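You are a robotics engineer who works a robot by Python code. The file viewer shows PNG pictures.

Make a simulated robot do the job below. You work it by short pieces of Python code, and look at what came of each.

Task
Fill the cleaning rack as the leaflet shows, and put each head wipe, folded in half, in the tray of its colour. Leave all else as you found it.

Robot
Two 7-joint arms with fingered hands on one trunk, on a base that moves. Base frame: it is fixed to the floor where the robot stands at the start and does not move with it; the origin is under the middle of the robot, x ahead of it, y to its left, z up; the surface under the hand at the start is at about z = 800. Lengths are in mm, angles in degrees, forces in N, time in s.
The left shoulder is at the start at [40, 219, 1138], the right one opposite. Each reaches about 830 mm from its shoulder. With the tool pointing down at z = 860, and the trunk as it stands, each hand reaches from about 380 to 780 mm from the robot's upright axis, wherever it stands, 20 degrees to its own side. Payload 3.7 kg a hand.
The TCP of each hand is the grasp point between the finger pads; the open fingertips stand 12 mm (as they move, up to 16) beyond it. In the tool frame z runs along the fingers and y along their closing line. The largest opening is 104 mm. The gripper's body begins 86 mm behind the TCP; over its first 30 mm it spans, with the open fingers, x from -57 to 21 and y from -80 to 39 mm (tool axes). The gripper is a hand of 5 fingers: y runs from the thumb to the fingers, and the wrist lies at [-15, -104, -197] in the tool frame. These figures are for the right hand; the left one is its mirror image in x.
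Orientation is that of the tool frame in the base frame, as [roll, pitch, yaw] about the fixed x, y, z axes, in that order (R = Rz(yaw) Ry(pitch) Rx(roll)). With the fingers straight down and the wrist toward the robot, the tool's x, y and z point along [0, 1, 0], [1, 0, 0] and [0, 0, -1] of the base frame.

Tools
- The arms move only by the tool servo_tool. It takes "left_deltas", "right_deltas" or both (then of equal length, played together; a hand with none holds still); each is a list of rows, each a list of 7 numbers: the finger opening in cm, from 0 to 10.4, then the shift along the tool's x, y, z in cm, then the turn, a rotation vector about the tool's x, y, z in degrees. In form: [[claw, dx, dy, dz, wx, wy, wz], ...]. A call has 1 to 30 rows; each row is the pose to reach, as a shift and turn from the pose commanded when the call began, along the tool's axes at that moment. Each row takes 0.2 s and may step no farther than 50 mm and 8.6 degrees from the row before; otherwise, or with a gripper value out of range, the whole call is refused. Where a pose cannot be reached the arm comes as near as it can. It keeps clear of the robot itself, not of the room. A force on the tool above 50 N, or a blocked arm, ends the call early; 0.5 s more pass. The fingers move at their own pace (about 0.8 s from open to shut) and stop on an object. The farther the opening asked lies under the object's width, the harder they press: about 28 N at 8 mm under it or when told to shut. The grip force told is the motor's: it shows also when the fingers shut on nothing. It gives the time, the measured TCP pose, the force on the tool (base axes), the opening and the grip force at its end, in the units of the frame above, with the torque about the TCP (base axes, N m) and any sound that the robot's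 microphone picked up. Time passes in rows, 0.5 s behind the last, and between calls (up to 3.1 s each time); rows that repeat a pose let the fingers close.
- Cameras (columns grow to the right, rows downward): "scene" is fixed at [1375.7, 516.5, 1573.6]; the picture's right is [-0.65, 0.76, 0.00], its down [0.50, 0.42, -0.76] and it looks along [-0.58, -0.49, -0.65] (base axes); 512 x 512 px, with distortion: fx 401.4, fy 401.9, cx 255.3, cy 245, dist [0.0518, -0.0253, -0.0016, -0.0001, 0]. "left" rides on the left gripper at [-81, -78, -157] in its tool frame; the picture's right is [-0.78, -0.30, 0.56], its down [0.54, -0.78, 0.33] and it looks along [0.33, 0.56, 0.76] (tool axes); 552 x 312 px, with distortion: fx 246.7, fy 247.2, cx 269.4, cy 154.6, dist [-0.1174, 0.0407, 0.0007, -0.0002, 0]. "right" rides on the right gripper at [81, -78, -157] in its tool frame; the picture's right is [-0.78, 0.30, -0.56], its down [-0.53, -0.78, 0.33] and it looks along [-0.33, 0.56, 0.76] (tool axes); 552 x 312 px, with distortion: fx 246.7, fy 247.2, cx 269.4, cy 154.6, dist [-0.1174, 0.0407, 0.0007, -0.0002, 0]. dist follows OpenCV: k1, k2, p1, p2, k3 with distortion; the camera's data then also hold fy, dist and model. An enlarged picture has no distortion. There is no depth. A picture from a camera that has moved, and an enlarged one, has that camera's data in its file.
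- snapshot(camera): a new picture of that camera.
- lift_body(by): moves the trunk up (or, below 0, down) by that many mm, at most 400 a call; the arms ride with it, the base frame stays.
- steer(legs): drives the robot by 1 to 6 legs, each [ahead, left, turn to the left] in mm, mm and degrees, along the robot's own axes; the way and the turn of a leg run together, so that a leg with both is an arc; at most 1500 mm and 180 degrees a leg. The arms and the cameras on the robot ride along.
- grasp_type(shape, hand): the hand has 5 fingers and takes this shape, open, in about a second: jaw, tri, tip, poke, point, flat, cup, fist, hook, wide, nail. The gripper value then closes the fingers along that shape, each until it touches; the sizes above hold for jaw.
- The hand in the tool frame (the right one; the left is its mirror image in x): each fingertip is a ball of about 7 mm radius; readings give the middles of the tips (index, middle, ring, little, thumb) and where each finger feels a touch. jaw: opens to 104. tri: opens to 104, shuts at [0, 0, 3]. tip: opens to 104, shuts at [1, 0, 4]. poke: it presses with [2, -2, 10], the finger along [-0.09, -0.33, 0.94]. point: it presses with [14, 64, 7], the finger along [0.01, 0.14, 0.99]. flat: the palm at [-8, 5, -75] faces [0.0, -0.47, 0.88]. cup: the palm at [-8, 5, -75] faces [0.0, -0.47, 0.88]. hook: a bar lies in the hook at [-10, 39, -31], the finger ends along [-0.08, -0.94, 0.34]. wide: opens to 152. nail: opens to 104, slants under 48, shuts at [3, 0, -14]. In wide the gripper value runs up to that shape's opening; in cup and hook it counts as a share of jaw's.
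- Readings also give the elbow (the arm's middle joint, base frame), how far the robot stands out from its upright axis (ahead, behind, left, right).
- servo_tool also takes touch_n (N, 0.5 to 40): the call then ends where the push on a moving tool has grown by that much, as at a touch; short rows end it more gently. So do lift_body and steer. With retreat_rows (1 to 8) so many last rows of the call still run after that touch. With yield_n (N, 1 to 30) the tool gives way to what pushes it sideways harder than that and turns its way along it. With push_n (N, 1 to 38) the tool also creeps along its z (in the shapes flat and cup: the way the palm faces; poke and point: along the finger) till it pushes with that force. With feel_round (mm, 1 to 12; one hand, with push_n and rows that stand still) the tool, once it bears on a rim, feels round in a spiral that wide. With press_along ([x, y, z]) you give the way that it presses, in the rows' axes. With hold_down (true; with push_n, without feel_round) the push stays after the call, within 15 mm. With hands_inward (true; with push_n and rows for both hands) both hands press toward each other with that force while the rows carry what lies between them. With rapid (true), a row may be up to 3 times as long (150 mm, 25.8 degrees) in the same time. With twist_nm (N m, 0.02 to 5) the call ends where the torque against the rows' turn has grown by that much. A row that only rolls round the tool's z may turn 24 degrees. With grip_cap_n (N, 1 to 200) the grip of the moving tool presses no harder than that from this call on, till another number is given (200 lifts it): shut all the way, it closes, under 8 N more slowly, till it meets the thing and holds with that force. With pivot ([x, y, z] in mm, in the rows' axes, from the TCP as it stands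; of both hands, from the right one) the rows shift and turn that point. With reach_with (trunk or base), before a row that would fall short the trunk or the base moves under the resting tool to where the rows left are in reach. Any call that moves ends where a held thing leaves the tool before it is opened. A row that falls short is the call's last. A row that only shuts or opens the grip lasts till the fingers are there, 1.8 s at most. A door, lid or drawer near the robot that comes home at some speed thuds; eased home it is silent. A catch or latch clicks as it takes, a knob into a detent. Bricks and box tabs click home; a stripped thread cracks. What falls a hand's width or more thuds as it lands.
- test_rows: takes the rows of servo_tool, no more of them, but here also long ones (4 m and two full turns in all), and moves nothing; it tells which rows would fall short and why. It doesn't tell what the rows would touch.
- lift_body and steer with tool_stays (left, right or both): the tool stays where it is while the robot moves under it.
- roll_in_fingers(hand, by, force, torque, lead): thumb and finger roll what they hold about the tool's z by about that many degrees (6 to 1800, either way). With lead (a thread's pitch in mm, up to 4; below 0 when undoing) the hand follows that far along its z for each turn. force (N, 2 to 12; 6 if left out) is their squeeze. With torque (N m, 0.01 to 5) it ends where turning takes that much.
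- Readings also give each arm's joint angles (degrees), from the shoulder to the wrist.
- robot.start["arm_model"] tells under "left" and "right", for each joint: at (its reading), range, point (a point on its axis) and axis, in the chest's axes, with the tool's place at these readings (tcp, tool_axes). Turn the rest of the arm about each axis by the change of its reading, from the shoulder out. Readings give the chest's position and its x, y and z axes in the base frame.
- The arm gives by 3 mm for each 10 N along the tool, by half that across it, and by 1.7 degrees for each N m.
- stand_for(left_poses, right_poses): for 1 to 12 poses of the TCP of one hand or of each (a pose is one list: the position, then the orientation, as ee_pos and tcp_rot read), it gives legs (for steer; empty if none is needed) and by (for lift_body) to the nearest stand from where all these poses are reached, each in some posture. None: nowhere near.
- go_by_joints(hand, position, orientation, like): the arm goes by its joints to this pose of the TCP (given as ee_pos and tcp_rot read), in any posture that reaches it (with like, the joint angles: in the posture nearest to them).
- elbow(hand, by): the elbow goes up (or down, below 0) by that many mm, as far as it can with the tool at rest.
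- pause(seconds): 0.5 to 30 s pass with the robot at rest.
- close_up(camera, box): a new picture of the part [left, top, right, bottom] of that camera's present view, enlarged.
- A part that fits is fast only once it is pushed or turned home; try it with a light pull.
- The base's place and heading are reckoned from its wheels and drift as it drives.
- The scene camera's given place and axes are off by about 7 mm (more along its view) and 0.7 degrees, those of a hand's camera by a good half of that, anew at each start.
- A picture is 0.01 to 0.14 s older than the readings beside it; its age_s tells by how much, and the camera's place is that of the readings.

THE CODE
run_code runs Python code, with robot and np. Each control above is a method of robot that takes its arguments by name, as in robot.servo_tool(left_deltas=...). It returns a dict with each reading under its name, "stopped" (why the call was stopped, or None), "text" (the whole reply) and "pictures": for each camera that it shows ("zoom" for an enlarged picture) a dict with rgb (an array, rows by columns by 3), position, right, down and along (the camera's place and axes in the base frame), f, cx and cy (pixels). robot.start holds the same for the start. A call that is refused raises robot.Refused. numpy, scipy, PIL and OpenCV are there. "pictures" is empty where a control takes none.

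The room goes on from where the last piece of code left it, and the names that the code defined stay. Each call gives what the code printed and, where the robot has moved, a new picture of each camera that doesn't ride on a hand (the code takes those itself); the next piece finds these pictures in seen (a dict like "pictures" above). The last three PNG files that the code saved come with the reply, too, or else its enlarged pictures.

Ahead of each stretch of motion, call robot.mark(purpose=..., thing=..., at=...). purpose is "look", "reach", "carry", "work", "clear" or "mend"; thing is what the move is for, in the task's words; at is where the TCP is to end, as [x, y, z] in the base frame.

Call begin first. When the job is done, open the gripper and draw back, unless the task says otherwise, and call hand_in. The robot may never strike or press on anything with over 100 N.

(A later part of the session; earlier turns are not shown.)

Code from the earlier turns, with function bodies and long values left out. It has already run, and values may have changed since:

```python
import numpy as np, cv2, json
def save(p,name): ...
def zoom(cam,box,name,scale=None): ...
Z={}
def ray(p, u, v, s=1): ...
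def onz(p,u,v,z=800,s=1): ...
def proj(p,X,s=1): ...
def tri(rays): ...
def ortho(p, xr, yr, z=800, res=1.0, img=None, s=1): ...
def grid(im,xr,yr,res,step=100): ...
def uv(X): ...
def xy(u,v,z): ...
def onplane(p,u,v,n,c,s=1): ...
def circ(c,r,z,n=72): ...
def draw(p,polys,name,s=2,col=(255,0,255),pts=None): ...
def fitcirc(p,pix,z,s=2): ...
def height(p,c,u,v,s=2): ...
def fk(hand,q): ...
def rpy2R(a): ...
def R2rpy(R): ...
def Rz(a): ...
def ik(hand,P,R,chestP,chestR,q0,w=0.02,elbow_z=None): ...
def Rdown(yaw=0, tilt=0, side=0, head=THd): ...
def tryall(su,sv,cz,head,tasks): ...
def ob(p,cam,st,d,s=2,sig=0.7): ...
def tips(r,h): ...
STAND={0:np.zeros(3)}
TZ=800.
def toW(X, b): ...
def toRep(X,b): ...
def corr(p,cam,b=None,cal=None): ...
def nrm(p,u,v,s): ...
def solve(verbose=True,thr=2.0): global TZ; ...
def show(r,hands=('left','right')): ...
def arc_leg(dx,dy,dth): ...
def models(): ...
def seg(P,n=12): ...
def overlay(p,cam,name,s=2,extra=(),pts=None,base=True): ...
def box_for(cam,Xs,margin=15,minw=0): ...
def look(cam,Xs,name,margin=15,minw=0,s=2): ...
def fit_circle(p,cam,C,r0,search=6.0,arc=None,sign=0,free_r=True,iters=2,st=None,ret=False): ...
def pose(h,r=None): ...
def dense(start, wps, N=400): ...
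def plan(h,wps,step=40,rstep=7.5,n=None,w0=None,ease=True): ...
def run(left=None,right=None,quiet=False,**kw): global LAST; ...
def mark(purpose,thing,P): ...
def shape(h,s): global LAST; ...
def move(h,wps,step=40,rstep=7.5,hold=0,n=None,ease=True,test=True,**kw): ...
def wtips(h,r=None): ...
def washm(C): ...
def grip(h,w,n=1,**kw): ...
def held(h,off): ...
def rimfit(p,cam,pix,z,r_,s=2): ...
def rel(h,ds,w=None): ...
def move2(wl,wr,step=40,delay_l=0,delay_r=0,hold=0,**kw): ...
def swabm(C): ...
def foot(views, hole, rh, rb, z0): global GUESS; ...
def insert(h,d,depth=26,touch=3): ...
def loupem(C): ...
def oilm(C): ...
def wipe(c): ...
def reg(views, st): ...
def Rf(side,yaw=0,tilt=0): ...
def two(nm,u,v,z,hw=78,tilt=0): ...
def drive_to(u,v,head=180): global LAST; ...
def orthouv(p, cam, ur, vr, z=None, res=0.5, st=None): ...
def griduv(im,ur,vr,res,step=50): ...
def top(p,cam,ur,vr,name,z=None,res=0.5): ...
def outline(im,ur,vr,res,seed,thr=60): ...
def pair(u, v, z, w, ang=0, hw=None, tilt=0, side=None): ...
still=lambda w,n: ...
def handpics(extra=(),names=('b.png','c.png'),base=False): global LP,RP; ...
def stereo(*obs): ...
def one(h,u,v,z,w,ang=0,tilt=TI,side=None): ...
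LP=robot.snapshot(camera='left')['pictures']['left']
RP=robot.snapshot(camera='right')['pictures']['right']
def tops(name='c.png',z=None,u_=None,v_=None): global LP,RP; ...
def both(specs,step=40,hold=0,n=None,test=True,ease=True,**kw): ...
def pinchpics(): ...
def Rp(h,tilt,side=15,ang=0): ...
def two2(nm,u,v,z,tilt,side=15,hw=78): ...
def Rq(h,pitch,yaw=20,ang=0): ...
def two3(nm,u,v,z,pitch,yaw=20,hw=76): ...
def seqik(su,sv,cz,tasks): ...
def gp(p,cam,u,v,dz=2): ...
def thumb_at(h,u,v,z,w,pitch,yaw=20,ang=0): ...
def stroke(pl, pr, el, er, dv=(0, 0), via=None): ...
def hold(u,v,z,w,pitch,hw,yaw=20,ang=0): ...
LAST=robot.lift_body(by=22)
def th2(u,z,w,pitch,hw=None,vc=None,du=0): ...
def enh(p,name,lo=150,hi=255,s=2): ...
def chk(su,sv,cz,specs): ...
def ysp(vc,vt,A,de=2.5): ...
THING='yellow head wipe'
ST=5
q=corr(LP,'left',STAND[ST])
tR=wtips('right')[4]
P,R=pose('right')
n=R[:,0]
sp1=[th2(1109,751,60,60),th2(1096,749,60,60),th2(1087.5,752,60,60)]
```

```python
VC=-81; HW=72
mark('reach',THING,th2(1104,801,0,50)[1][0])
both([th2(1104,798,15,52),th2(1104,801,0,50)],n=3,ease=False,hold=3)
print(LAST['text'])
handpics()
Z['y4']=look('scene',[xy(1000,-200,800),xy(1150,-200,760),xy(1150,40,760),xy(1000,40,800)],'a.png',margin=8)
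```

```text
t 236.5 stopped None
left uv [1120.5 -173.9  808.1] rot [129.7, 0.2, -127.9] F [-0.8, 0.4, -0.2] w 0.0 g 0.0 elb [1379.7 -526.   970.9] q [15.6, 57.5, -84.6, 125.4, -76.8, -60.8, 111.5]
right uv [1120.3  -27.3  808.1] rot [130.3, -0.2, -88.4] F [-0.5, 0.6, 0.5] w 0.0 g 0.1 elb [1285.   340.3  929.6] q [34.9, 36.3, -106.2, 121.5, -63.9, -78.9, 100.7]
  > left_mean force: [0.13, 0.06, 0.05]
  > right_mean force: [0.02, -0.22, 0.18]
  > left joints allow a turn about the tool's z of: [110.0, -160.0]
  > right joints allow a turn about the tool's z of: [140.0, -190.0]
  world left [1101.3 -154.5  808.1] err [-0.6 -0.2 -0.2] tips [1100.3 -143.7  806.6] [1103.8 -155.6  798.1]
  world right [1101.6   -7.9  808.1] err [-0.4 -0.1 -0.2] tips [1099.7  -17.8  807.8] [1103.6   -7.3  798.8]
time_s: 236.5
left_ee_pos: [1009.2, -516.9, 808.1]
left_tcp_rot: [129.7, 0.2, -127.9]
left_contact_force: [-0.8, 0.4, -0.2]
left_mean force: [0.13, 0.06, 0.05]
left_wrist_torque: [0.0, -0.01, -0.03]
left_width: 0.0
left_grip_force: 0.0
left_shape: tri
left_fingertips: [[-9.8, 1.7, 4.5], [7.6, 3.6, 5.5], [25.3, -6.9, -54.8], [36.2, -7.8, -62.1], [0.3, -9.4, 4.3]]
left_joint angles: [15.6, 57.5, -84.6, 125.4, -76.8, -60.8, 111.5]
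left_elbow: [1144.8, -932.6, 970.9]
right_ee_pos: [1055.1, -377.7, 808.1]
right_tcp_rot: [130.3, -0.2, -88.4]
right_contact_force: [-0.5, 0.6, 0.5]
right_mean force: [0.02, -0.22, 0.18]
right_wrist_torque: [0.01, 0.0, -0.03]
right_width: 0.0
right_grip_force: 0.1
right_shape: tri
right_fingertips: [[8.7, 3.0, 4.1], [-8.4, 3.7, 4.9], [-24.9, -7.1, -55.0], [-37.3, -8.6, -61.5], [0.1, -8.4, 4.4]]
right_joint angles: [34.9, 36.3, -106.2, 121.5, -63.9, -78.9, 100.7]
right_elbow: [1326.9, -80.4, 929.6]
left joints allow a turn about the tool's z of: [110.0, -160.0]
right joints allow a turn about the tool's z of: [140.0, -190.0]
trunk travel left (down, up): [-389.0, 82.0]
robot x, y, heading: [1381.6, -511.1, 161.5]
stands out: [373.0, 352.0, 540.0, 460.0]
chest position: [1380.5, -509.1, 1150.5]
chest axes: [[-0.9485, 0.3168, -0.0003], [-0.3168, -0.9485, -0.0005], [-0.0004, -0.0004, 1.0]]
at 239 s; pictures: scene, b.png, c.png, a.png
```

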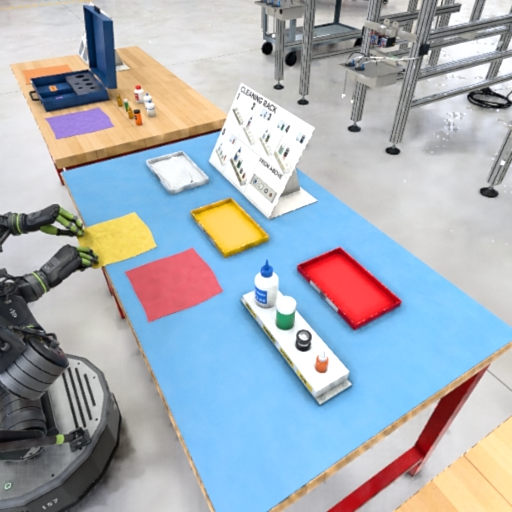

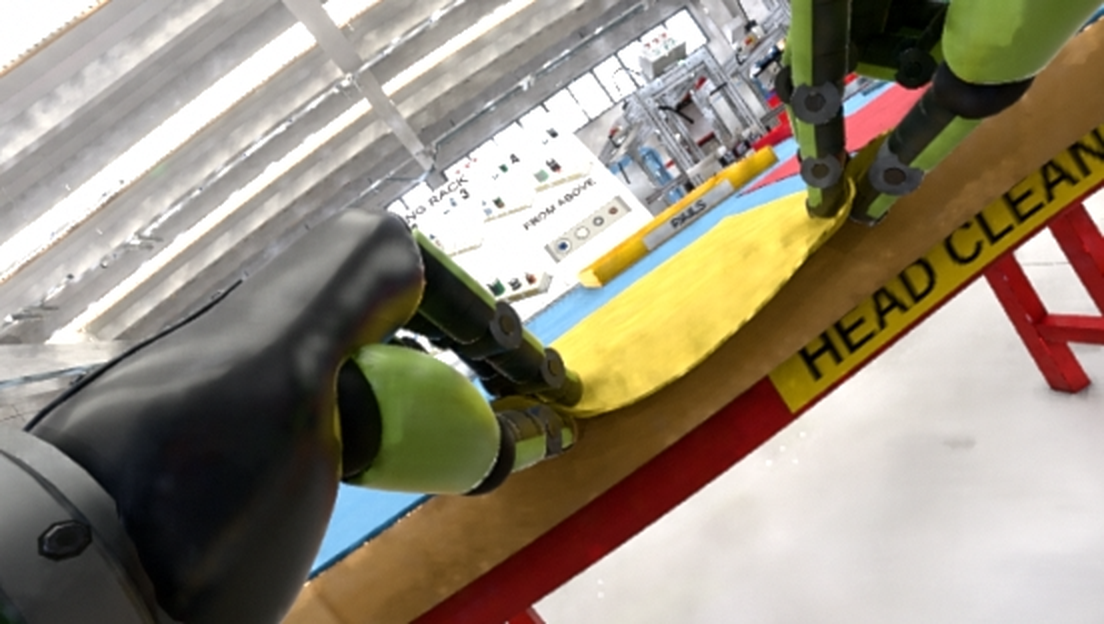

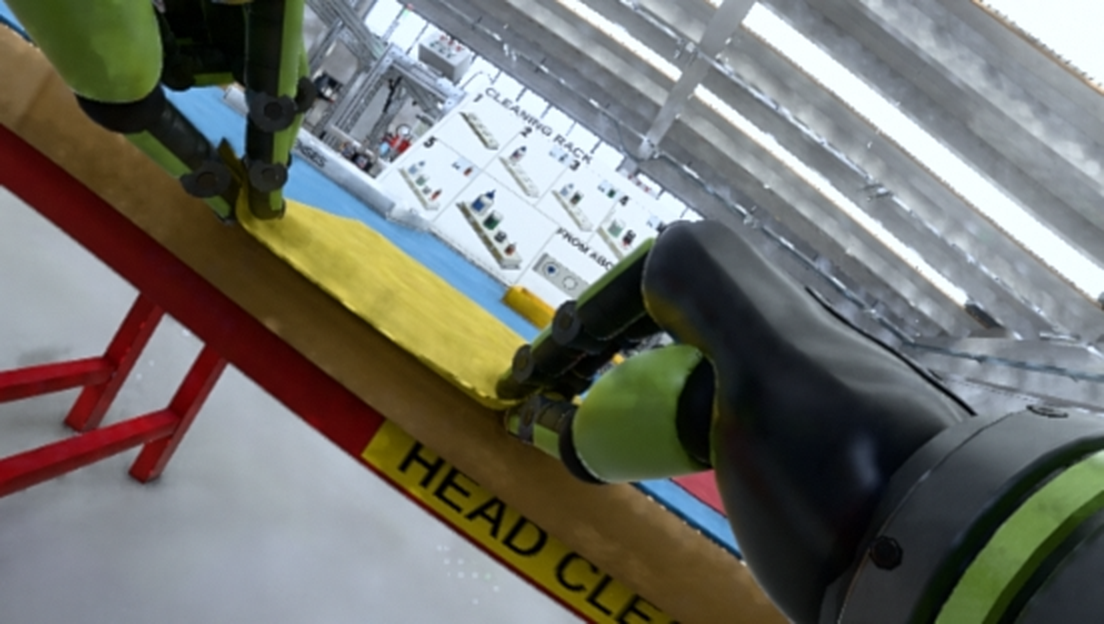

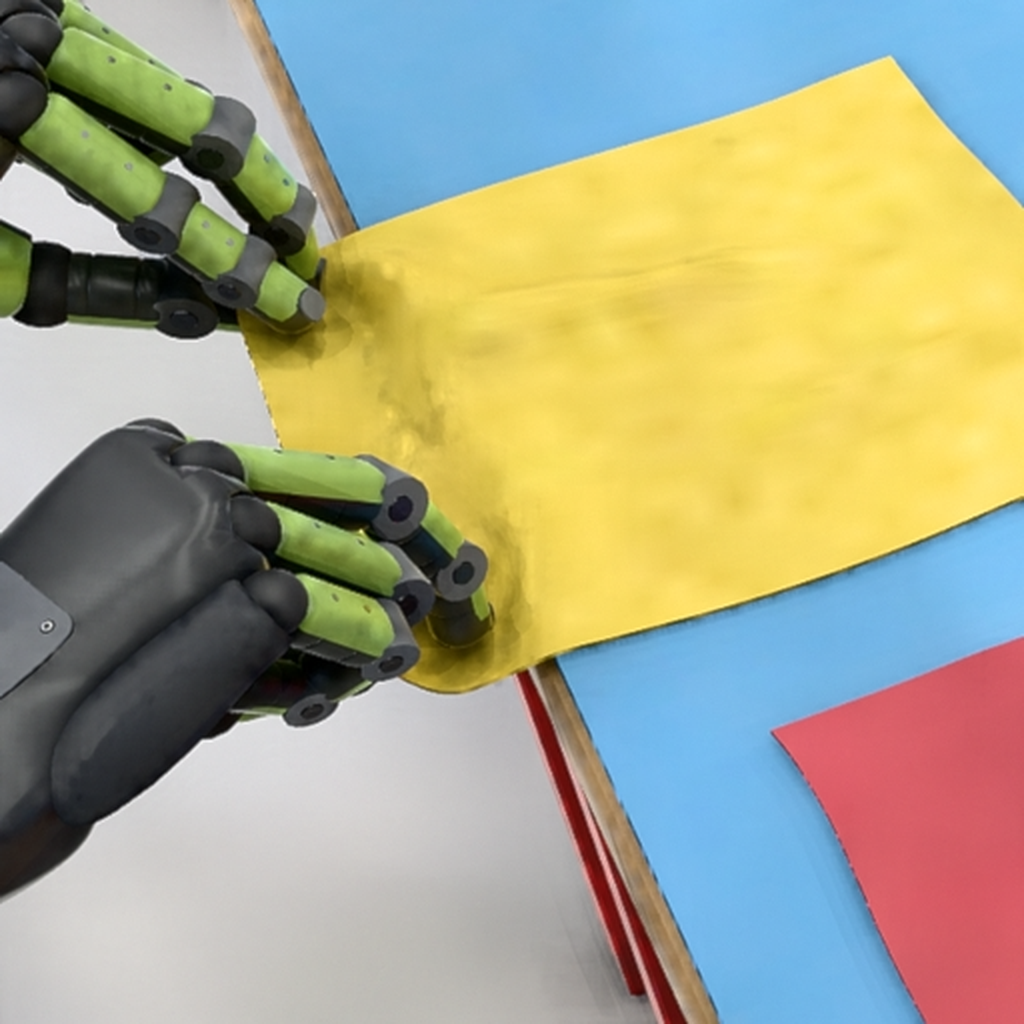

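```python
r=robot.snapshot(camera='left'); print(r['text'][:1500]); print([k for k in r])
handpics()
```

```text
taken
['stopped', 'text', 'taken', 'pictures']
at 241 s; pictures: b.png, c.png
```

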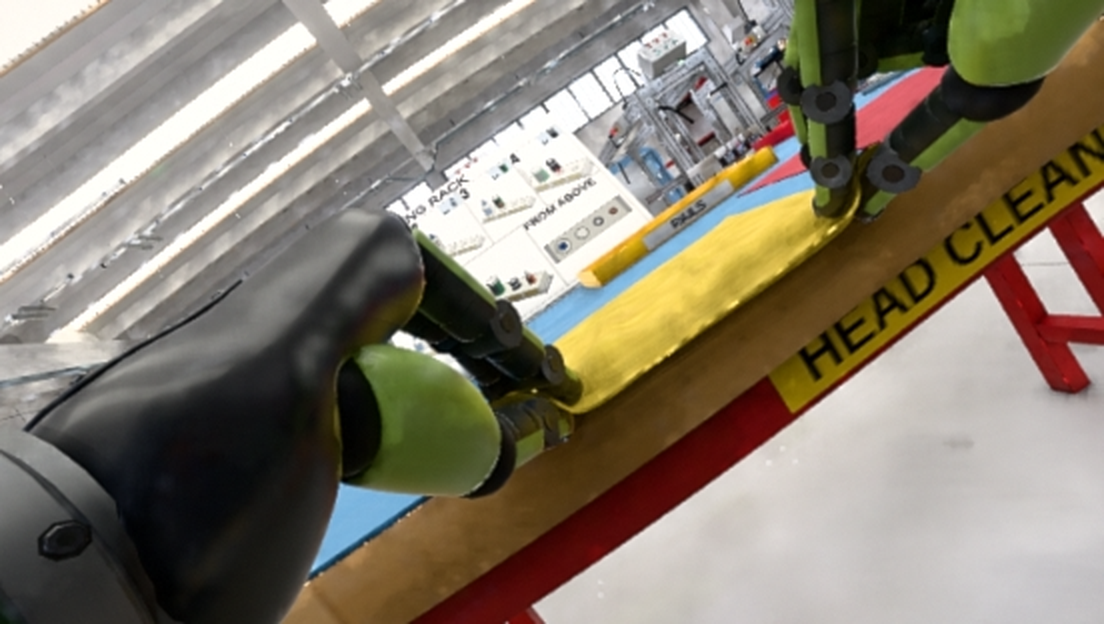

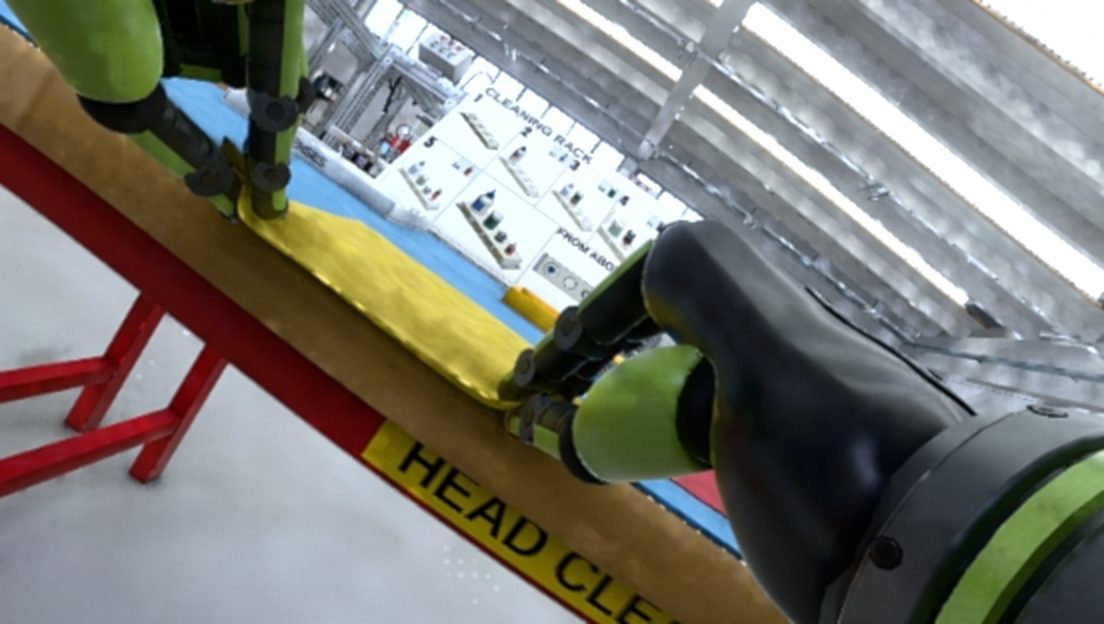

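```python
VT=47; HW=71.5
mark('carry',THING,xy(776,VT+HW,1016))
both([hold(1070,-81,850,0,49,72.5),hold(1010,-78,915,0,46,HW),hold(925,-55,1003,0,38,HW),hold(850,5,1018,0,35,HW),hold(776,VT,1016,0,35,HW)],step=28)
handpics()
Z['y5']=look('scene',[xy(640,-70,800),xy(800,-70,800),xy(800,170,800),xy(640,170,800),xy(776,47,1030)],'a.png',margin=10)
```

```text
t 245.4 stopped None
left uv [ 796.1  -42.3 1016.1] rot [145.1, -0.3, -128.6] F [0.8, -0.4, -0.3] w 0.0 g 28.3 elb [1135.7 -369.3 1084.7] q [76.0, 22.8, -75.6, 86.3, 19.3, -48.0, 60.7]
right uv [ 796.5   97.1 1016.3] rot [144.8, 0.1, -87.9] F [-0.5, 0.0, 0.2] w 0.0 g 28.1 elb [1195.2  382.  1127. ] q [84.0, 44.7, -87.2, 92.0, 29.2, -31.0, 60.8]
  > left joints allow a turn about the tool's z of: [30.0, -120.0]
  > right joints allow a turn about the tool's z of: [170.0, -20.0]
  world left [ 777.3  -22.  1016.1] err [1.3 2.5 0.1] tips [ 777.   -11.4 1013.3] [ 780.9  -22.6 1010.8]
  world right [ 778.1  117.4 1016.3] err [ 2.1 -1.1  0.3] tips [ 779.8  108.  1014.1] [ 782.   118.2 1009.3]
at 249 s; pictures: scene, b.png, c.png, a.png
```

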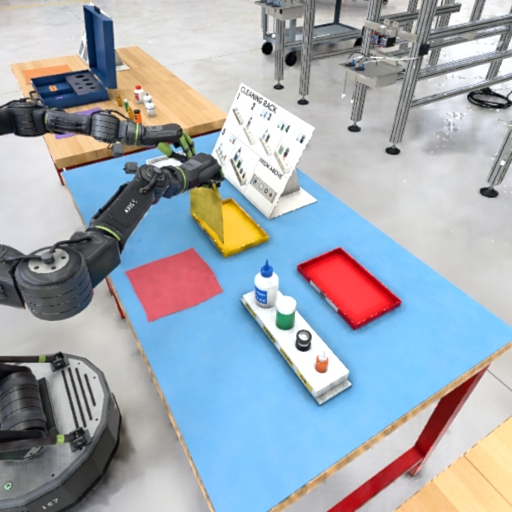

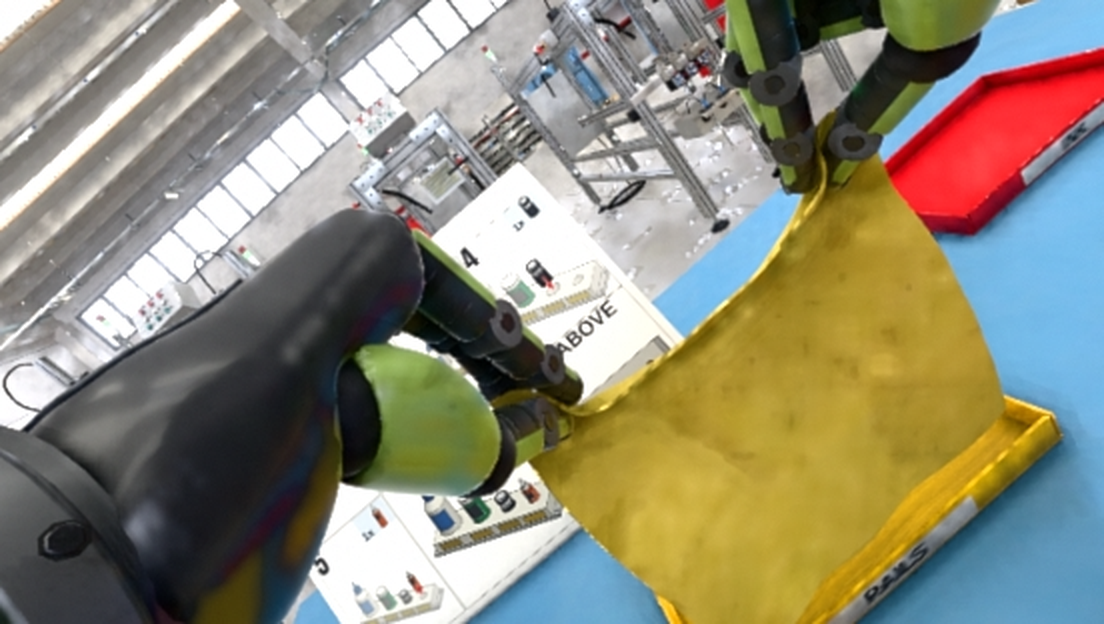

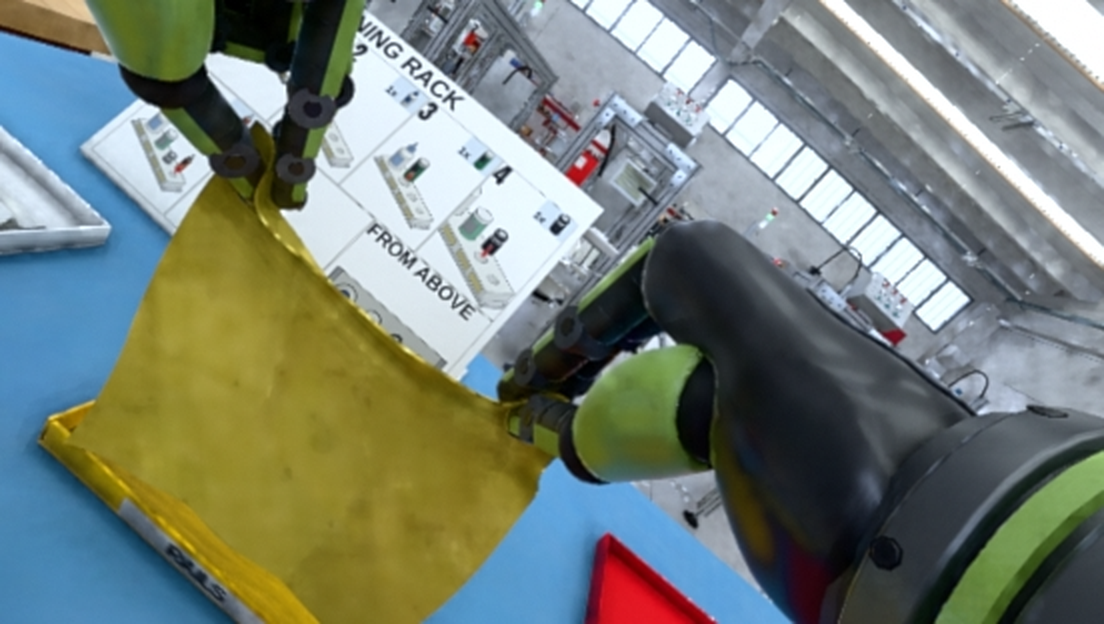

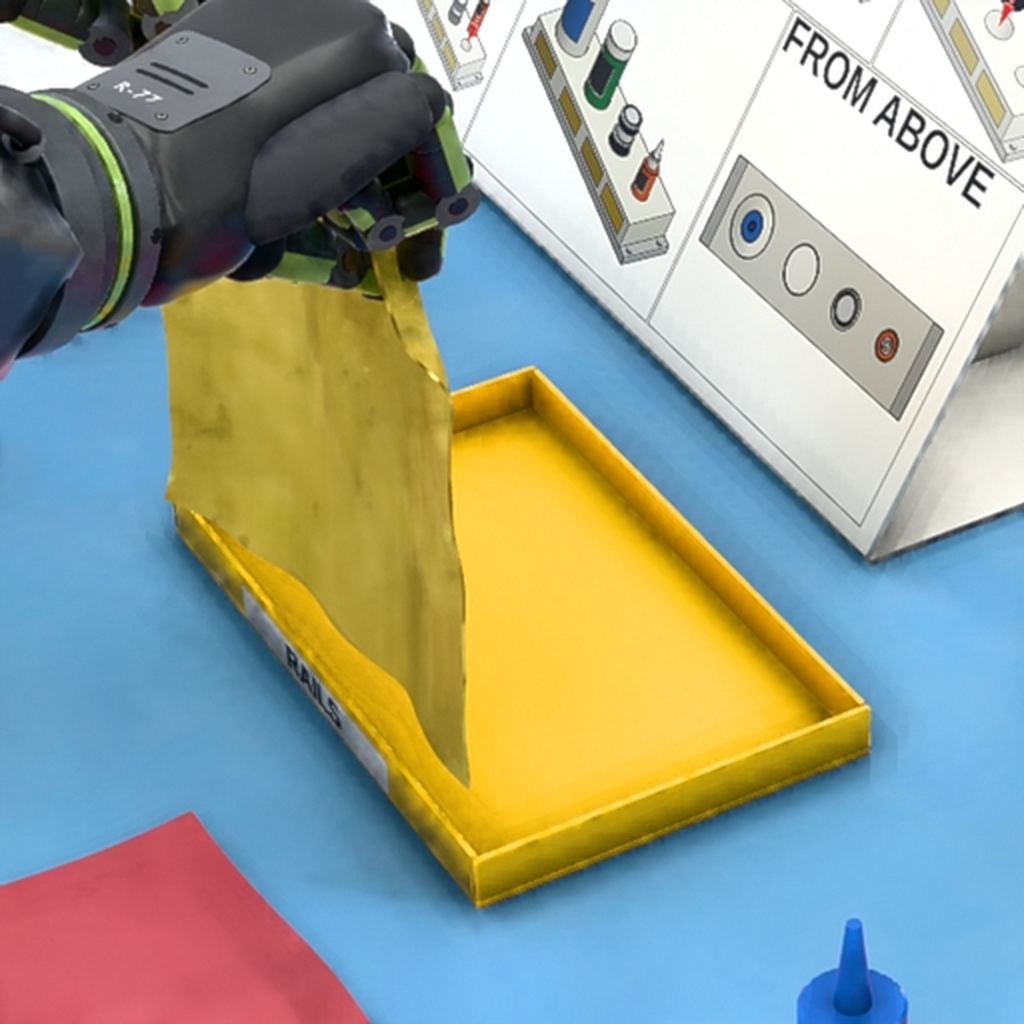

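```python
print(stereo((RP,'right',66,443),(Z['y5'],'scene',165,495)),stereo((LP,'left',1004,412),(Z['y5'],'scene',470,789)))
print('tray',stereo((RP,'right',50,418),(Z['y5'],'scene',177,507)),stereo((LP,'left',1052,414),(Z['y5'],'scene',476,858)),gp(Z['y5'],'scene',534,367,dz=20),gp(Z['y5'],'scene',869,706,dz=20))
for px in [(165,495),(215,526),(290,570),(335,625),(405,690),(470,789)]: print(px,gp(Z['y5'],'scene',*px,dz=33))
```

```text
(array([798.9, -38.3, 838. ]), [0.6, 0.6]) (array([778.6, 147.1, 833.1]), [0.3, 0.3])
tray (array([781.6, -69.6, 809.4]), [2.4, 2.4]) (array([786.3, 163.5, 820. ]), [0.0, 0.0]) [640.8 -64.7 819.4] [641.7 164.7 819.4]
(165, 495) [795.6 -46.1 832.4]
(215, 526) [788.5 -20.7 832.4]
(290, 570) [777.4  15.2 832.4]
(335, 625) [777.8  50.  832.4]
(405, 690) [773.6  92.3 832.4]
(470, 789) [778.6 146.6 832.4]
at 249 s; pictures: none, as the robot has not moved
```

```python
VT=44
mark('work',THING,xy(665,VT+HW,893))
both([hold(757,VT,1008,0,35,HW),hold(755,VT,992,0,35,HW),hold(746,VT,979,0,34,HW),hold(706,VT,938,0,32,HW),hold(665,VT,893,0,30,HW)],step=14)
handpics()
Z['y6']=look('scene',[xy(630,-80,800),xy(800,-80,800),xy(800,180,800),xy(630,180,800),xy(665,47,930)],'a.png',margin=6)
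```

```text
t 252.8 stopped None
left uv [679.5 -48.1 891.3] rot [150.2, 0.1, -128.2] F [-0.1, -0.5, 0.7] w 0.0 g 27.7 elb [1126.4 -230.  1076. ] q [76.0, -2.7, -88.2, 21.8, 57.7, -12.1, 26.4]
right uv [680.6  95.3 892.3] rot [150.1, 0.0, -88.3] F [-0.7, -0.3, 0.6] w 0.0 g 28.4 elb [1122.5  231.9 1126.5] q [88.1, 13.8, -130.6, 37.3, 65.6, 3.9, 56.5]
  > left joints allow a turn about the tool's z of: [0.0, 0.0]
  > right joints allow a turn about the tool's z of: [0.0, -10.0]
  world left [660.7 -27.5 891.3] err [-4.3  0.  -1.7] tips [660.5 -17.  888.3] [664.7 -28.2 886.3]
  world right [662.2 115.9 892.3] err [-2.8  0.4 -0.7] tips [664.  106.6 890. ] [666.7 116.9 885.7]
at 253 s; pictures: scene, b.png, c.png, a.png
```

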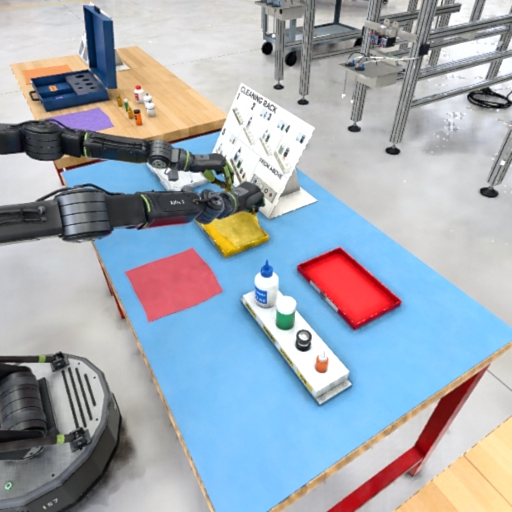

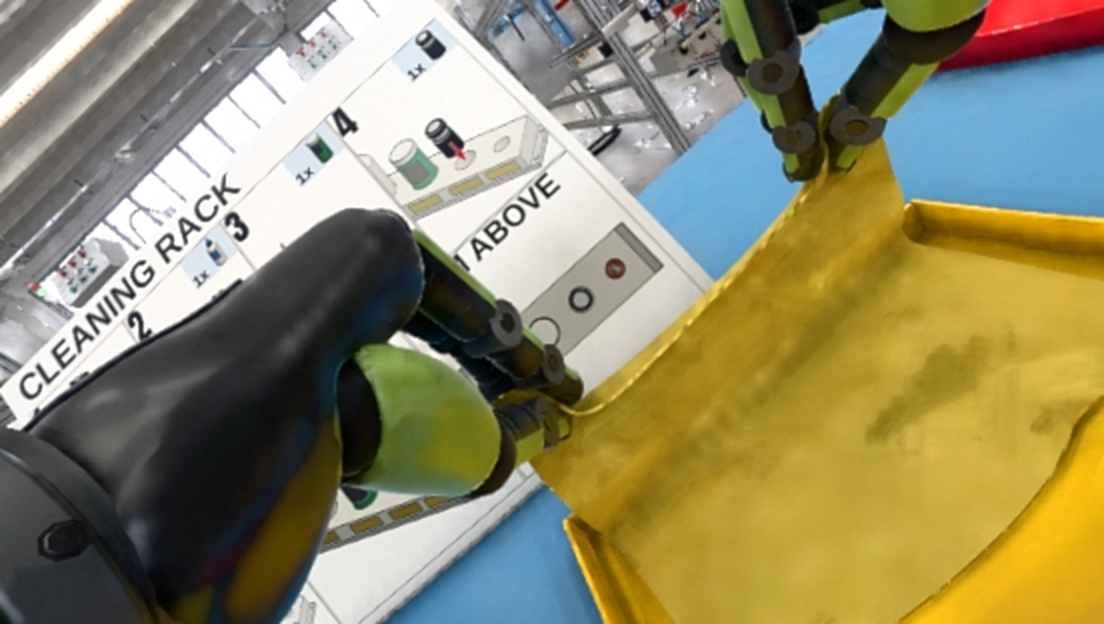

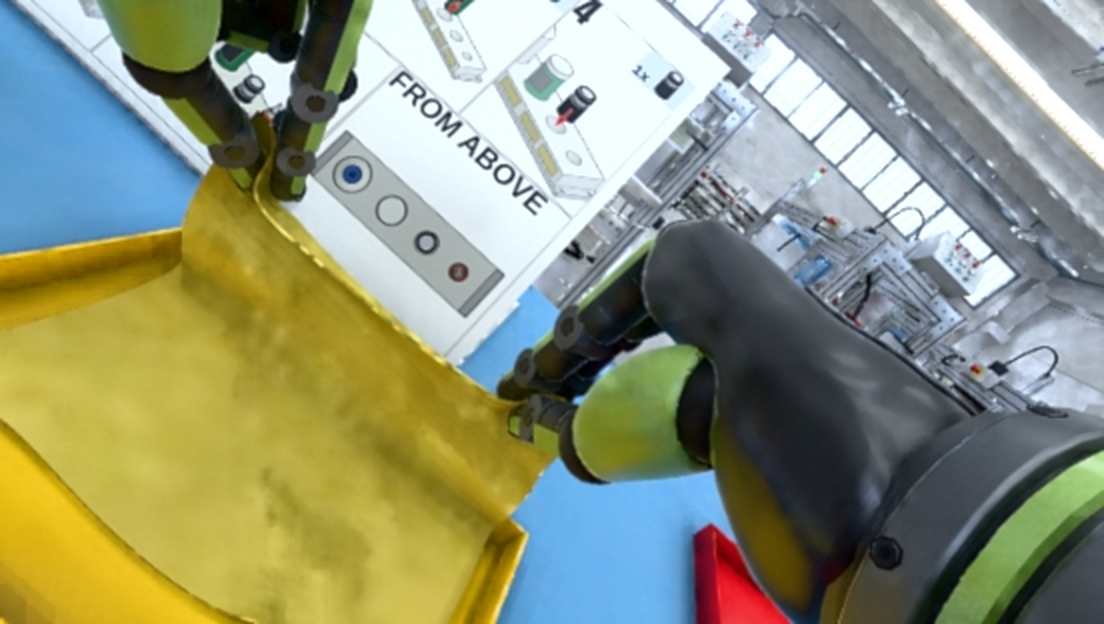

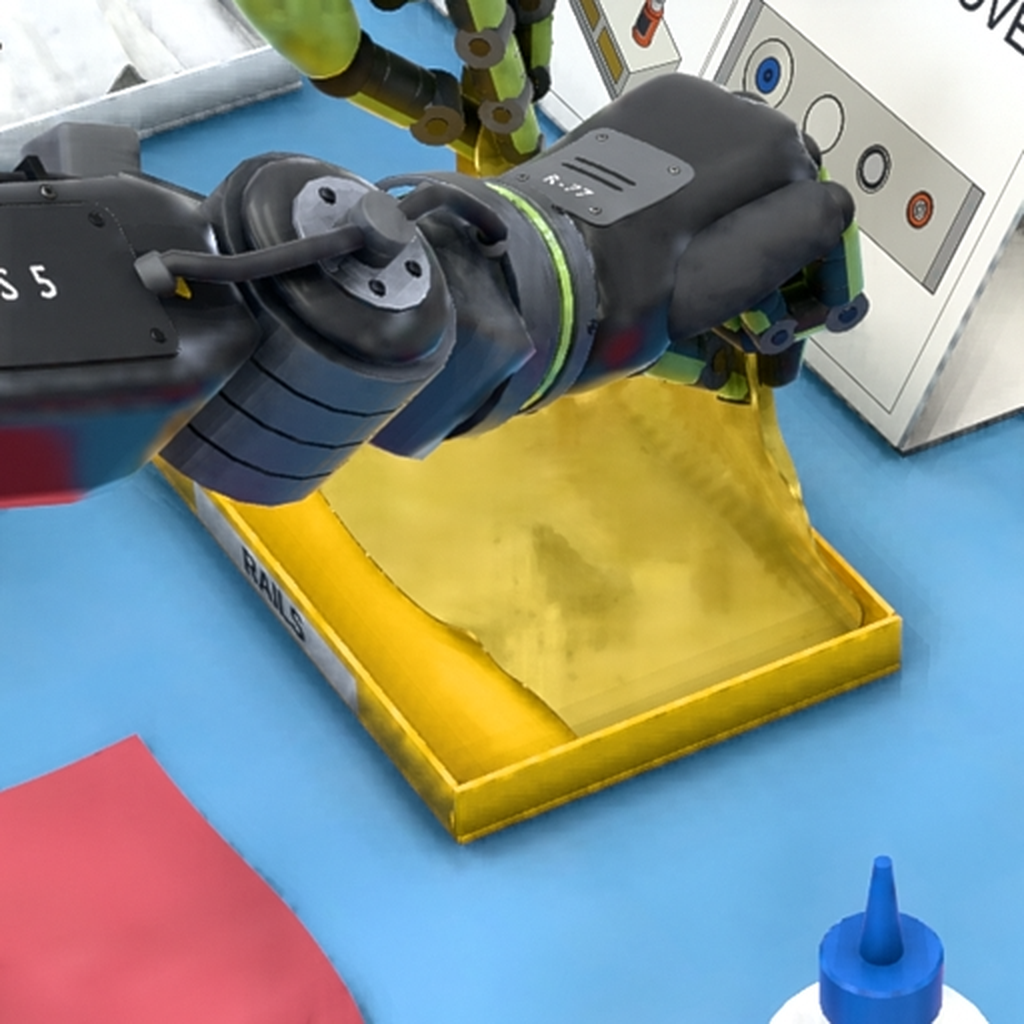

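```python
for px in [(322,495),(380,570),(430,613),(475,638),(520,685),(576,736)]: print(px,gp(Z['y6'],'scene',*px,dz=5))
for px in [(0,422),(60,485),(130,550),(190,595),(250,622)]: print('R',px,gp(RP,'right',*px,dz=5))
for px in [(1104,398),(1075,430),(1050,478),(980,555),(905,620)]: print('L',px,gp(LP,'left',*px,dz=5))
print('sides',gp(RP,'right',0,332,dz=5),gp(RP,'right',120,293,dz=5),gp(LP,'left',1104,280,dz=5),gp(LP,'left',990,260,dz=5))
print('tray',gp(Z['y6'],'scene',459,787,dz=20),gp(Z['y6'],'scene',900,617,dz=20))
```

```text
(322, 495) [751.2   7.4 804.4]
(380, 570) [752.8  49.4 804.4]
(430, 613) [749.4  75.3 804.4]
(475, 638) [743.5  92.5 804.4]
(520, 685) [742.5 118.1 804.4]
(576, 736) [739.6 146.2 804.4]
R (0, 422) [750.4 -11.9 804.4]
R (60, 485) [752.2  16.3 804.4]
R (130, 550) [752.4  46.4 804.4]
R (190, 595) [750.6  69.7 804.4]
R (250, 622) [745.   89.8 804.4]
L (1104, 398) [744.7 105.7 804.4]
L (1075, 430) [746.   92.1 804.4]
L (1050, 478) [750.5  74.6 804.4]
L (980, 555) [752.9  43.5 804.4]
L (905, 620) [752.5  14.7 804.4]
sides [731.7 -44.9 804.4] [688.  -48.1 804.4] [720.3 150.2 804.4] [684.7 149.9 804.4]
tray [785.5 163.  819.4] [642.  165.  819.4]
at 253 s; pictures: none, as the robot has not moved
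```

```python
VT=45.5
mark('work',THING,xy(718,VT+HW,833))
both([hold(692,VT,864,0,25,HW),hold(718.5,VT,833,0,20,HW)],step=12)
ur=(620,810); vr=(-85,185)
tops('c.png',z=TZ+6)
Z['y7']=look('scene',[xy(630,-80,800),xy(800,-80,800),xy(800,180,800),xy(630,180,800),xy(665,47,900)],'a.png',margin=6)
overlay(LP,'left','b.png',base=False)
```

```text
t 255.7 stopped None
left uv [741.  -46.6 834.4] rot [159.9, 0.1, -127.8] F [0.5, 0.6, 0.9] w 0.0 g 27.9 elb [1129.6 -281.5 1057.1] q [72.4, 6.3, -89.3, 44.1, 38.9, -26.3, 47.6]
right uv [738.8  96.3 835. ] rot [159.9, 0.0, -87.9] F [-0.4, 0.1, -0.1] w 0.0 g 28.3 elb [1135.   274.3 1111.3] q [83.8, 22.4, -116.5, 53.0, 56.3, -9.6, 51.1]
  > left joints allow a turn about the tool's z of: [0.0, -50.0]
  > right joints allow a turn about the tool's z of: [90.0, 0.0]
  world left [722.2 -26.1 834.4] err [ 3.7 -0.1  1.4] tips [722.5 -15.8 830.8] [727.  -27.1 830.2]
  world right [720.4 116.7 835. ] err [ 1.9 -0.3  2. ] tips [722.1 108.  831.4] [726.  118.1 829.3]
at 256 s; pictures: scene, c.png, a.png, b.png
```

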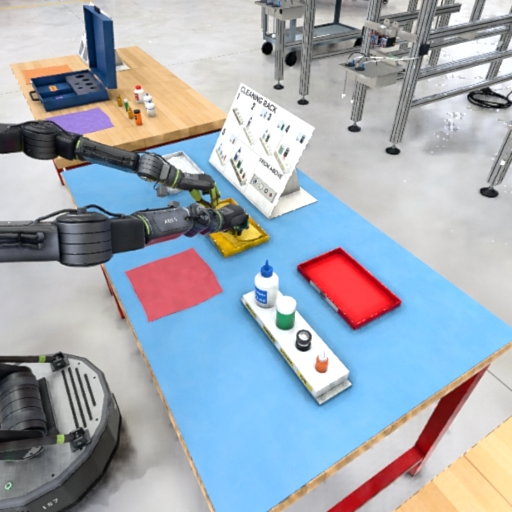

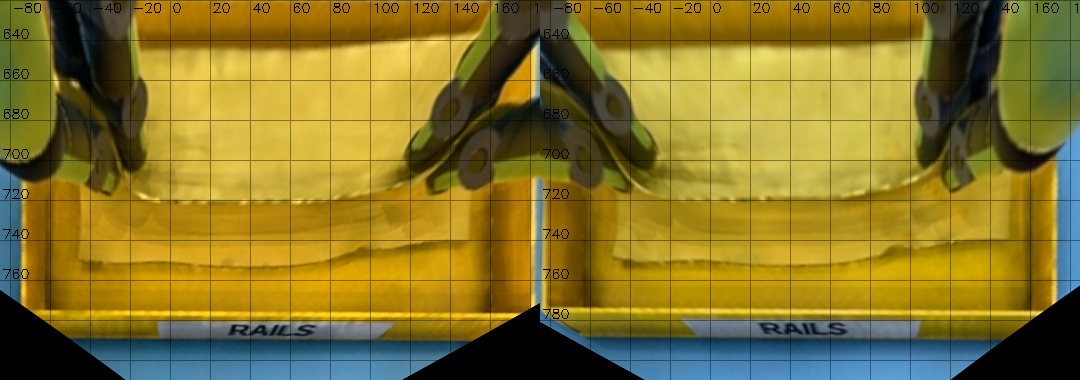

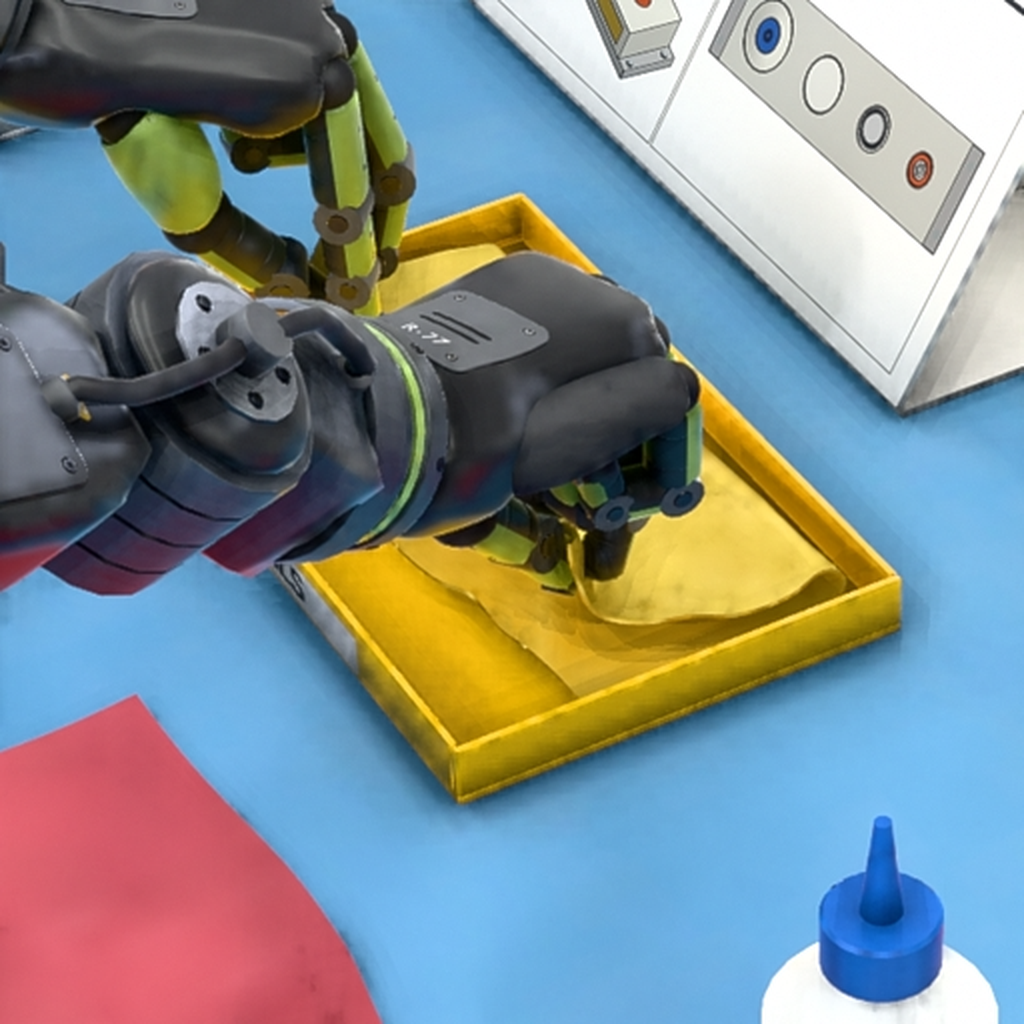

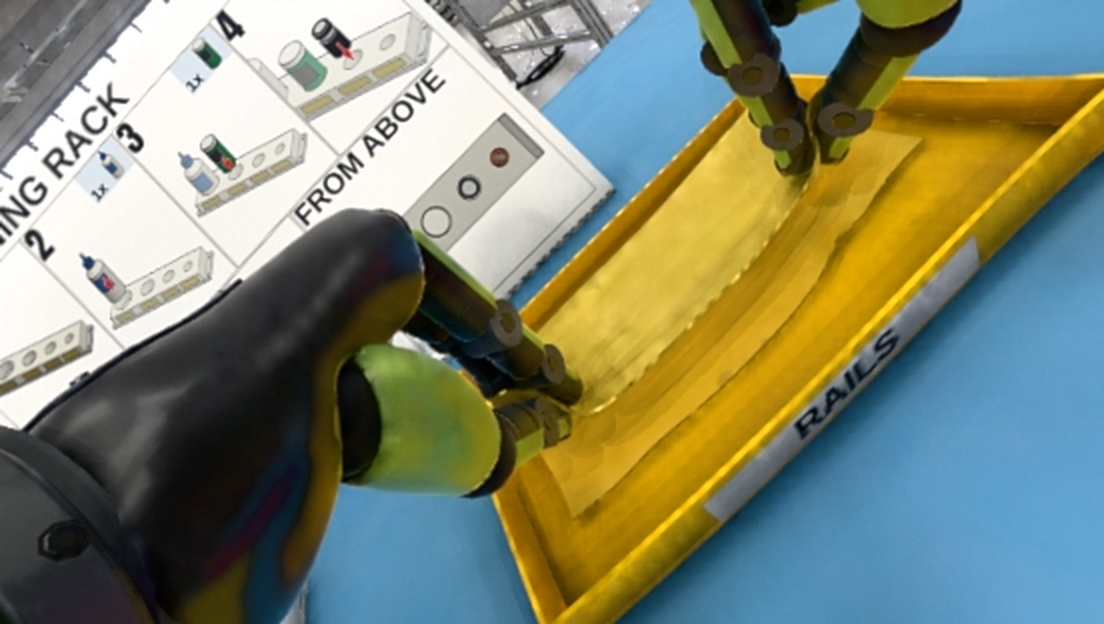

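```python
mark('clear',THING,xy(830,VT+HW,900))
both([hold(716,VT,830,0,20,HW),hold(716,VT,831,24,20,HW)],n=3,ease=False,hold=1)
both([hold(735,VT,852,30,20,HW),hold(770,VT,880,30,20,HW),hold(830,VT,900,24,20,HW)],step=24)
Z['y8']=look('scene',[xy(630,-80,800),xy(800,-80,800),xy(800,180,800),xy(630,180,800)],'a.png',margin=6)
handpics()
```

```text
t 257.3 stopped None
left uv [735.5 -46.2 829.7] rot [159.9, 0.2, -128.3] F [0.1, 0.1, 0.5] w 23.4 g 0.1 elb [1128.  -270.2 1057.7] q [72.4, 4.4, -89.9, 39.7, 43.2, -23.9, 43.2]
right uv [734.   96.3 830.7] rot [159.9, -0.1, -88.5] F [-0.8, 0.0, 0.0] w 24.2 g 0.1 elb [1132.3  266.6 1111.7] q [83.9, 20.9, -118.8, 50.5, 59.5, -8.2, 50.2]
  > left joints allow a turn about the tool's z of: [0.0, -50.0]
  > right joints allow a turn about the tool's z of: [0.0, 0.0]
  world left [716.7 -25.7 829.7] err [ 0.7  0.3 -1.3] tips [701.5 -10.9 832.4] [734.1 -31.6 820.2]
  world right [715.6 116.8 830.7] err [-0.4 -0.2 -0.3] tips [699.7 101.6 833.8] [731.8 122.9 821. ]
t 260.0 stopped None
left uv [848.6 -46.3 898.8] rot [160.2, -0.1, -128.1] F [0.8, 1.3, 0.2] w 21.5 g 0.1 elb [1140.  -373.8 1073.4] q [75.0, 23.3, -87.0, 88.4, 26.8, -51.8, 64.8]
right uv [848.7  97.  899.7] rot [160.0, -0.1, -88.0] F [0.2, -0.5, -0.4] w 24.1 g 0.2 elb [1191.1  377.7 1133.3] q [86.5, 44.1, -103.4, 95.3, 32.8, -33.5, 66.4]
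  > left joints allow a turn about the tool's z of: [30.0, -120.0]
  > right joints allow a turn about the tool's z of: [170.0, -30.0]
  world left [829.7 -26.2 898.8] err [-0.3 -0.2 -1.2] tips [815.7 -11.7 901.2] [847.2 -32.  889.4]
  world right [830.3 117.1 899.7] err [ 0.3  0.1 -0.3] tips [814.9 102.7 902.8] [846.4 123.4 890. ]
at 260 s; pictures: scene, a.png, b.png, c.png
```

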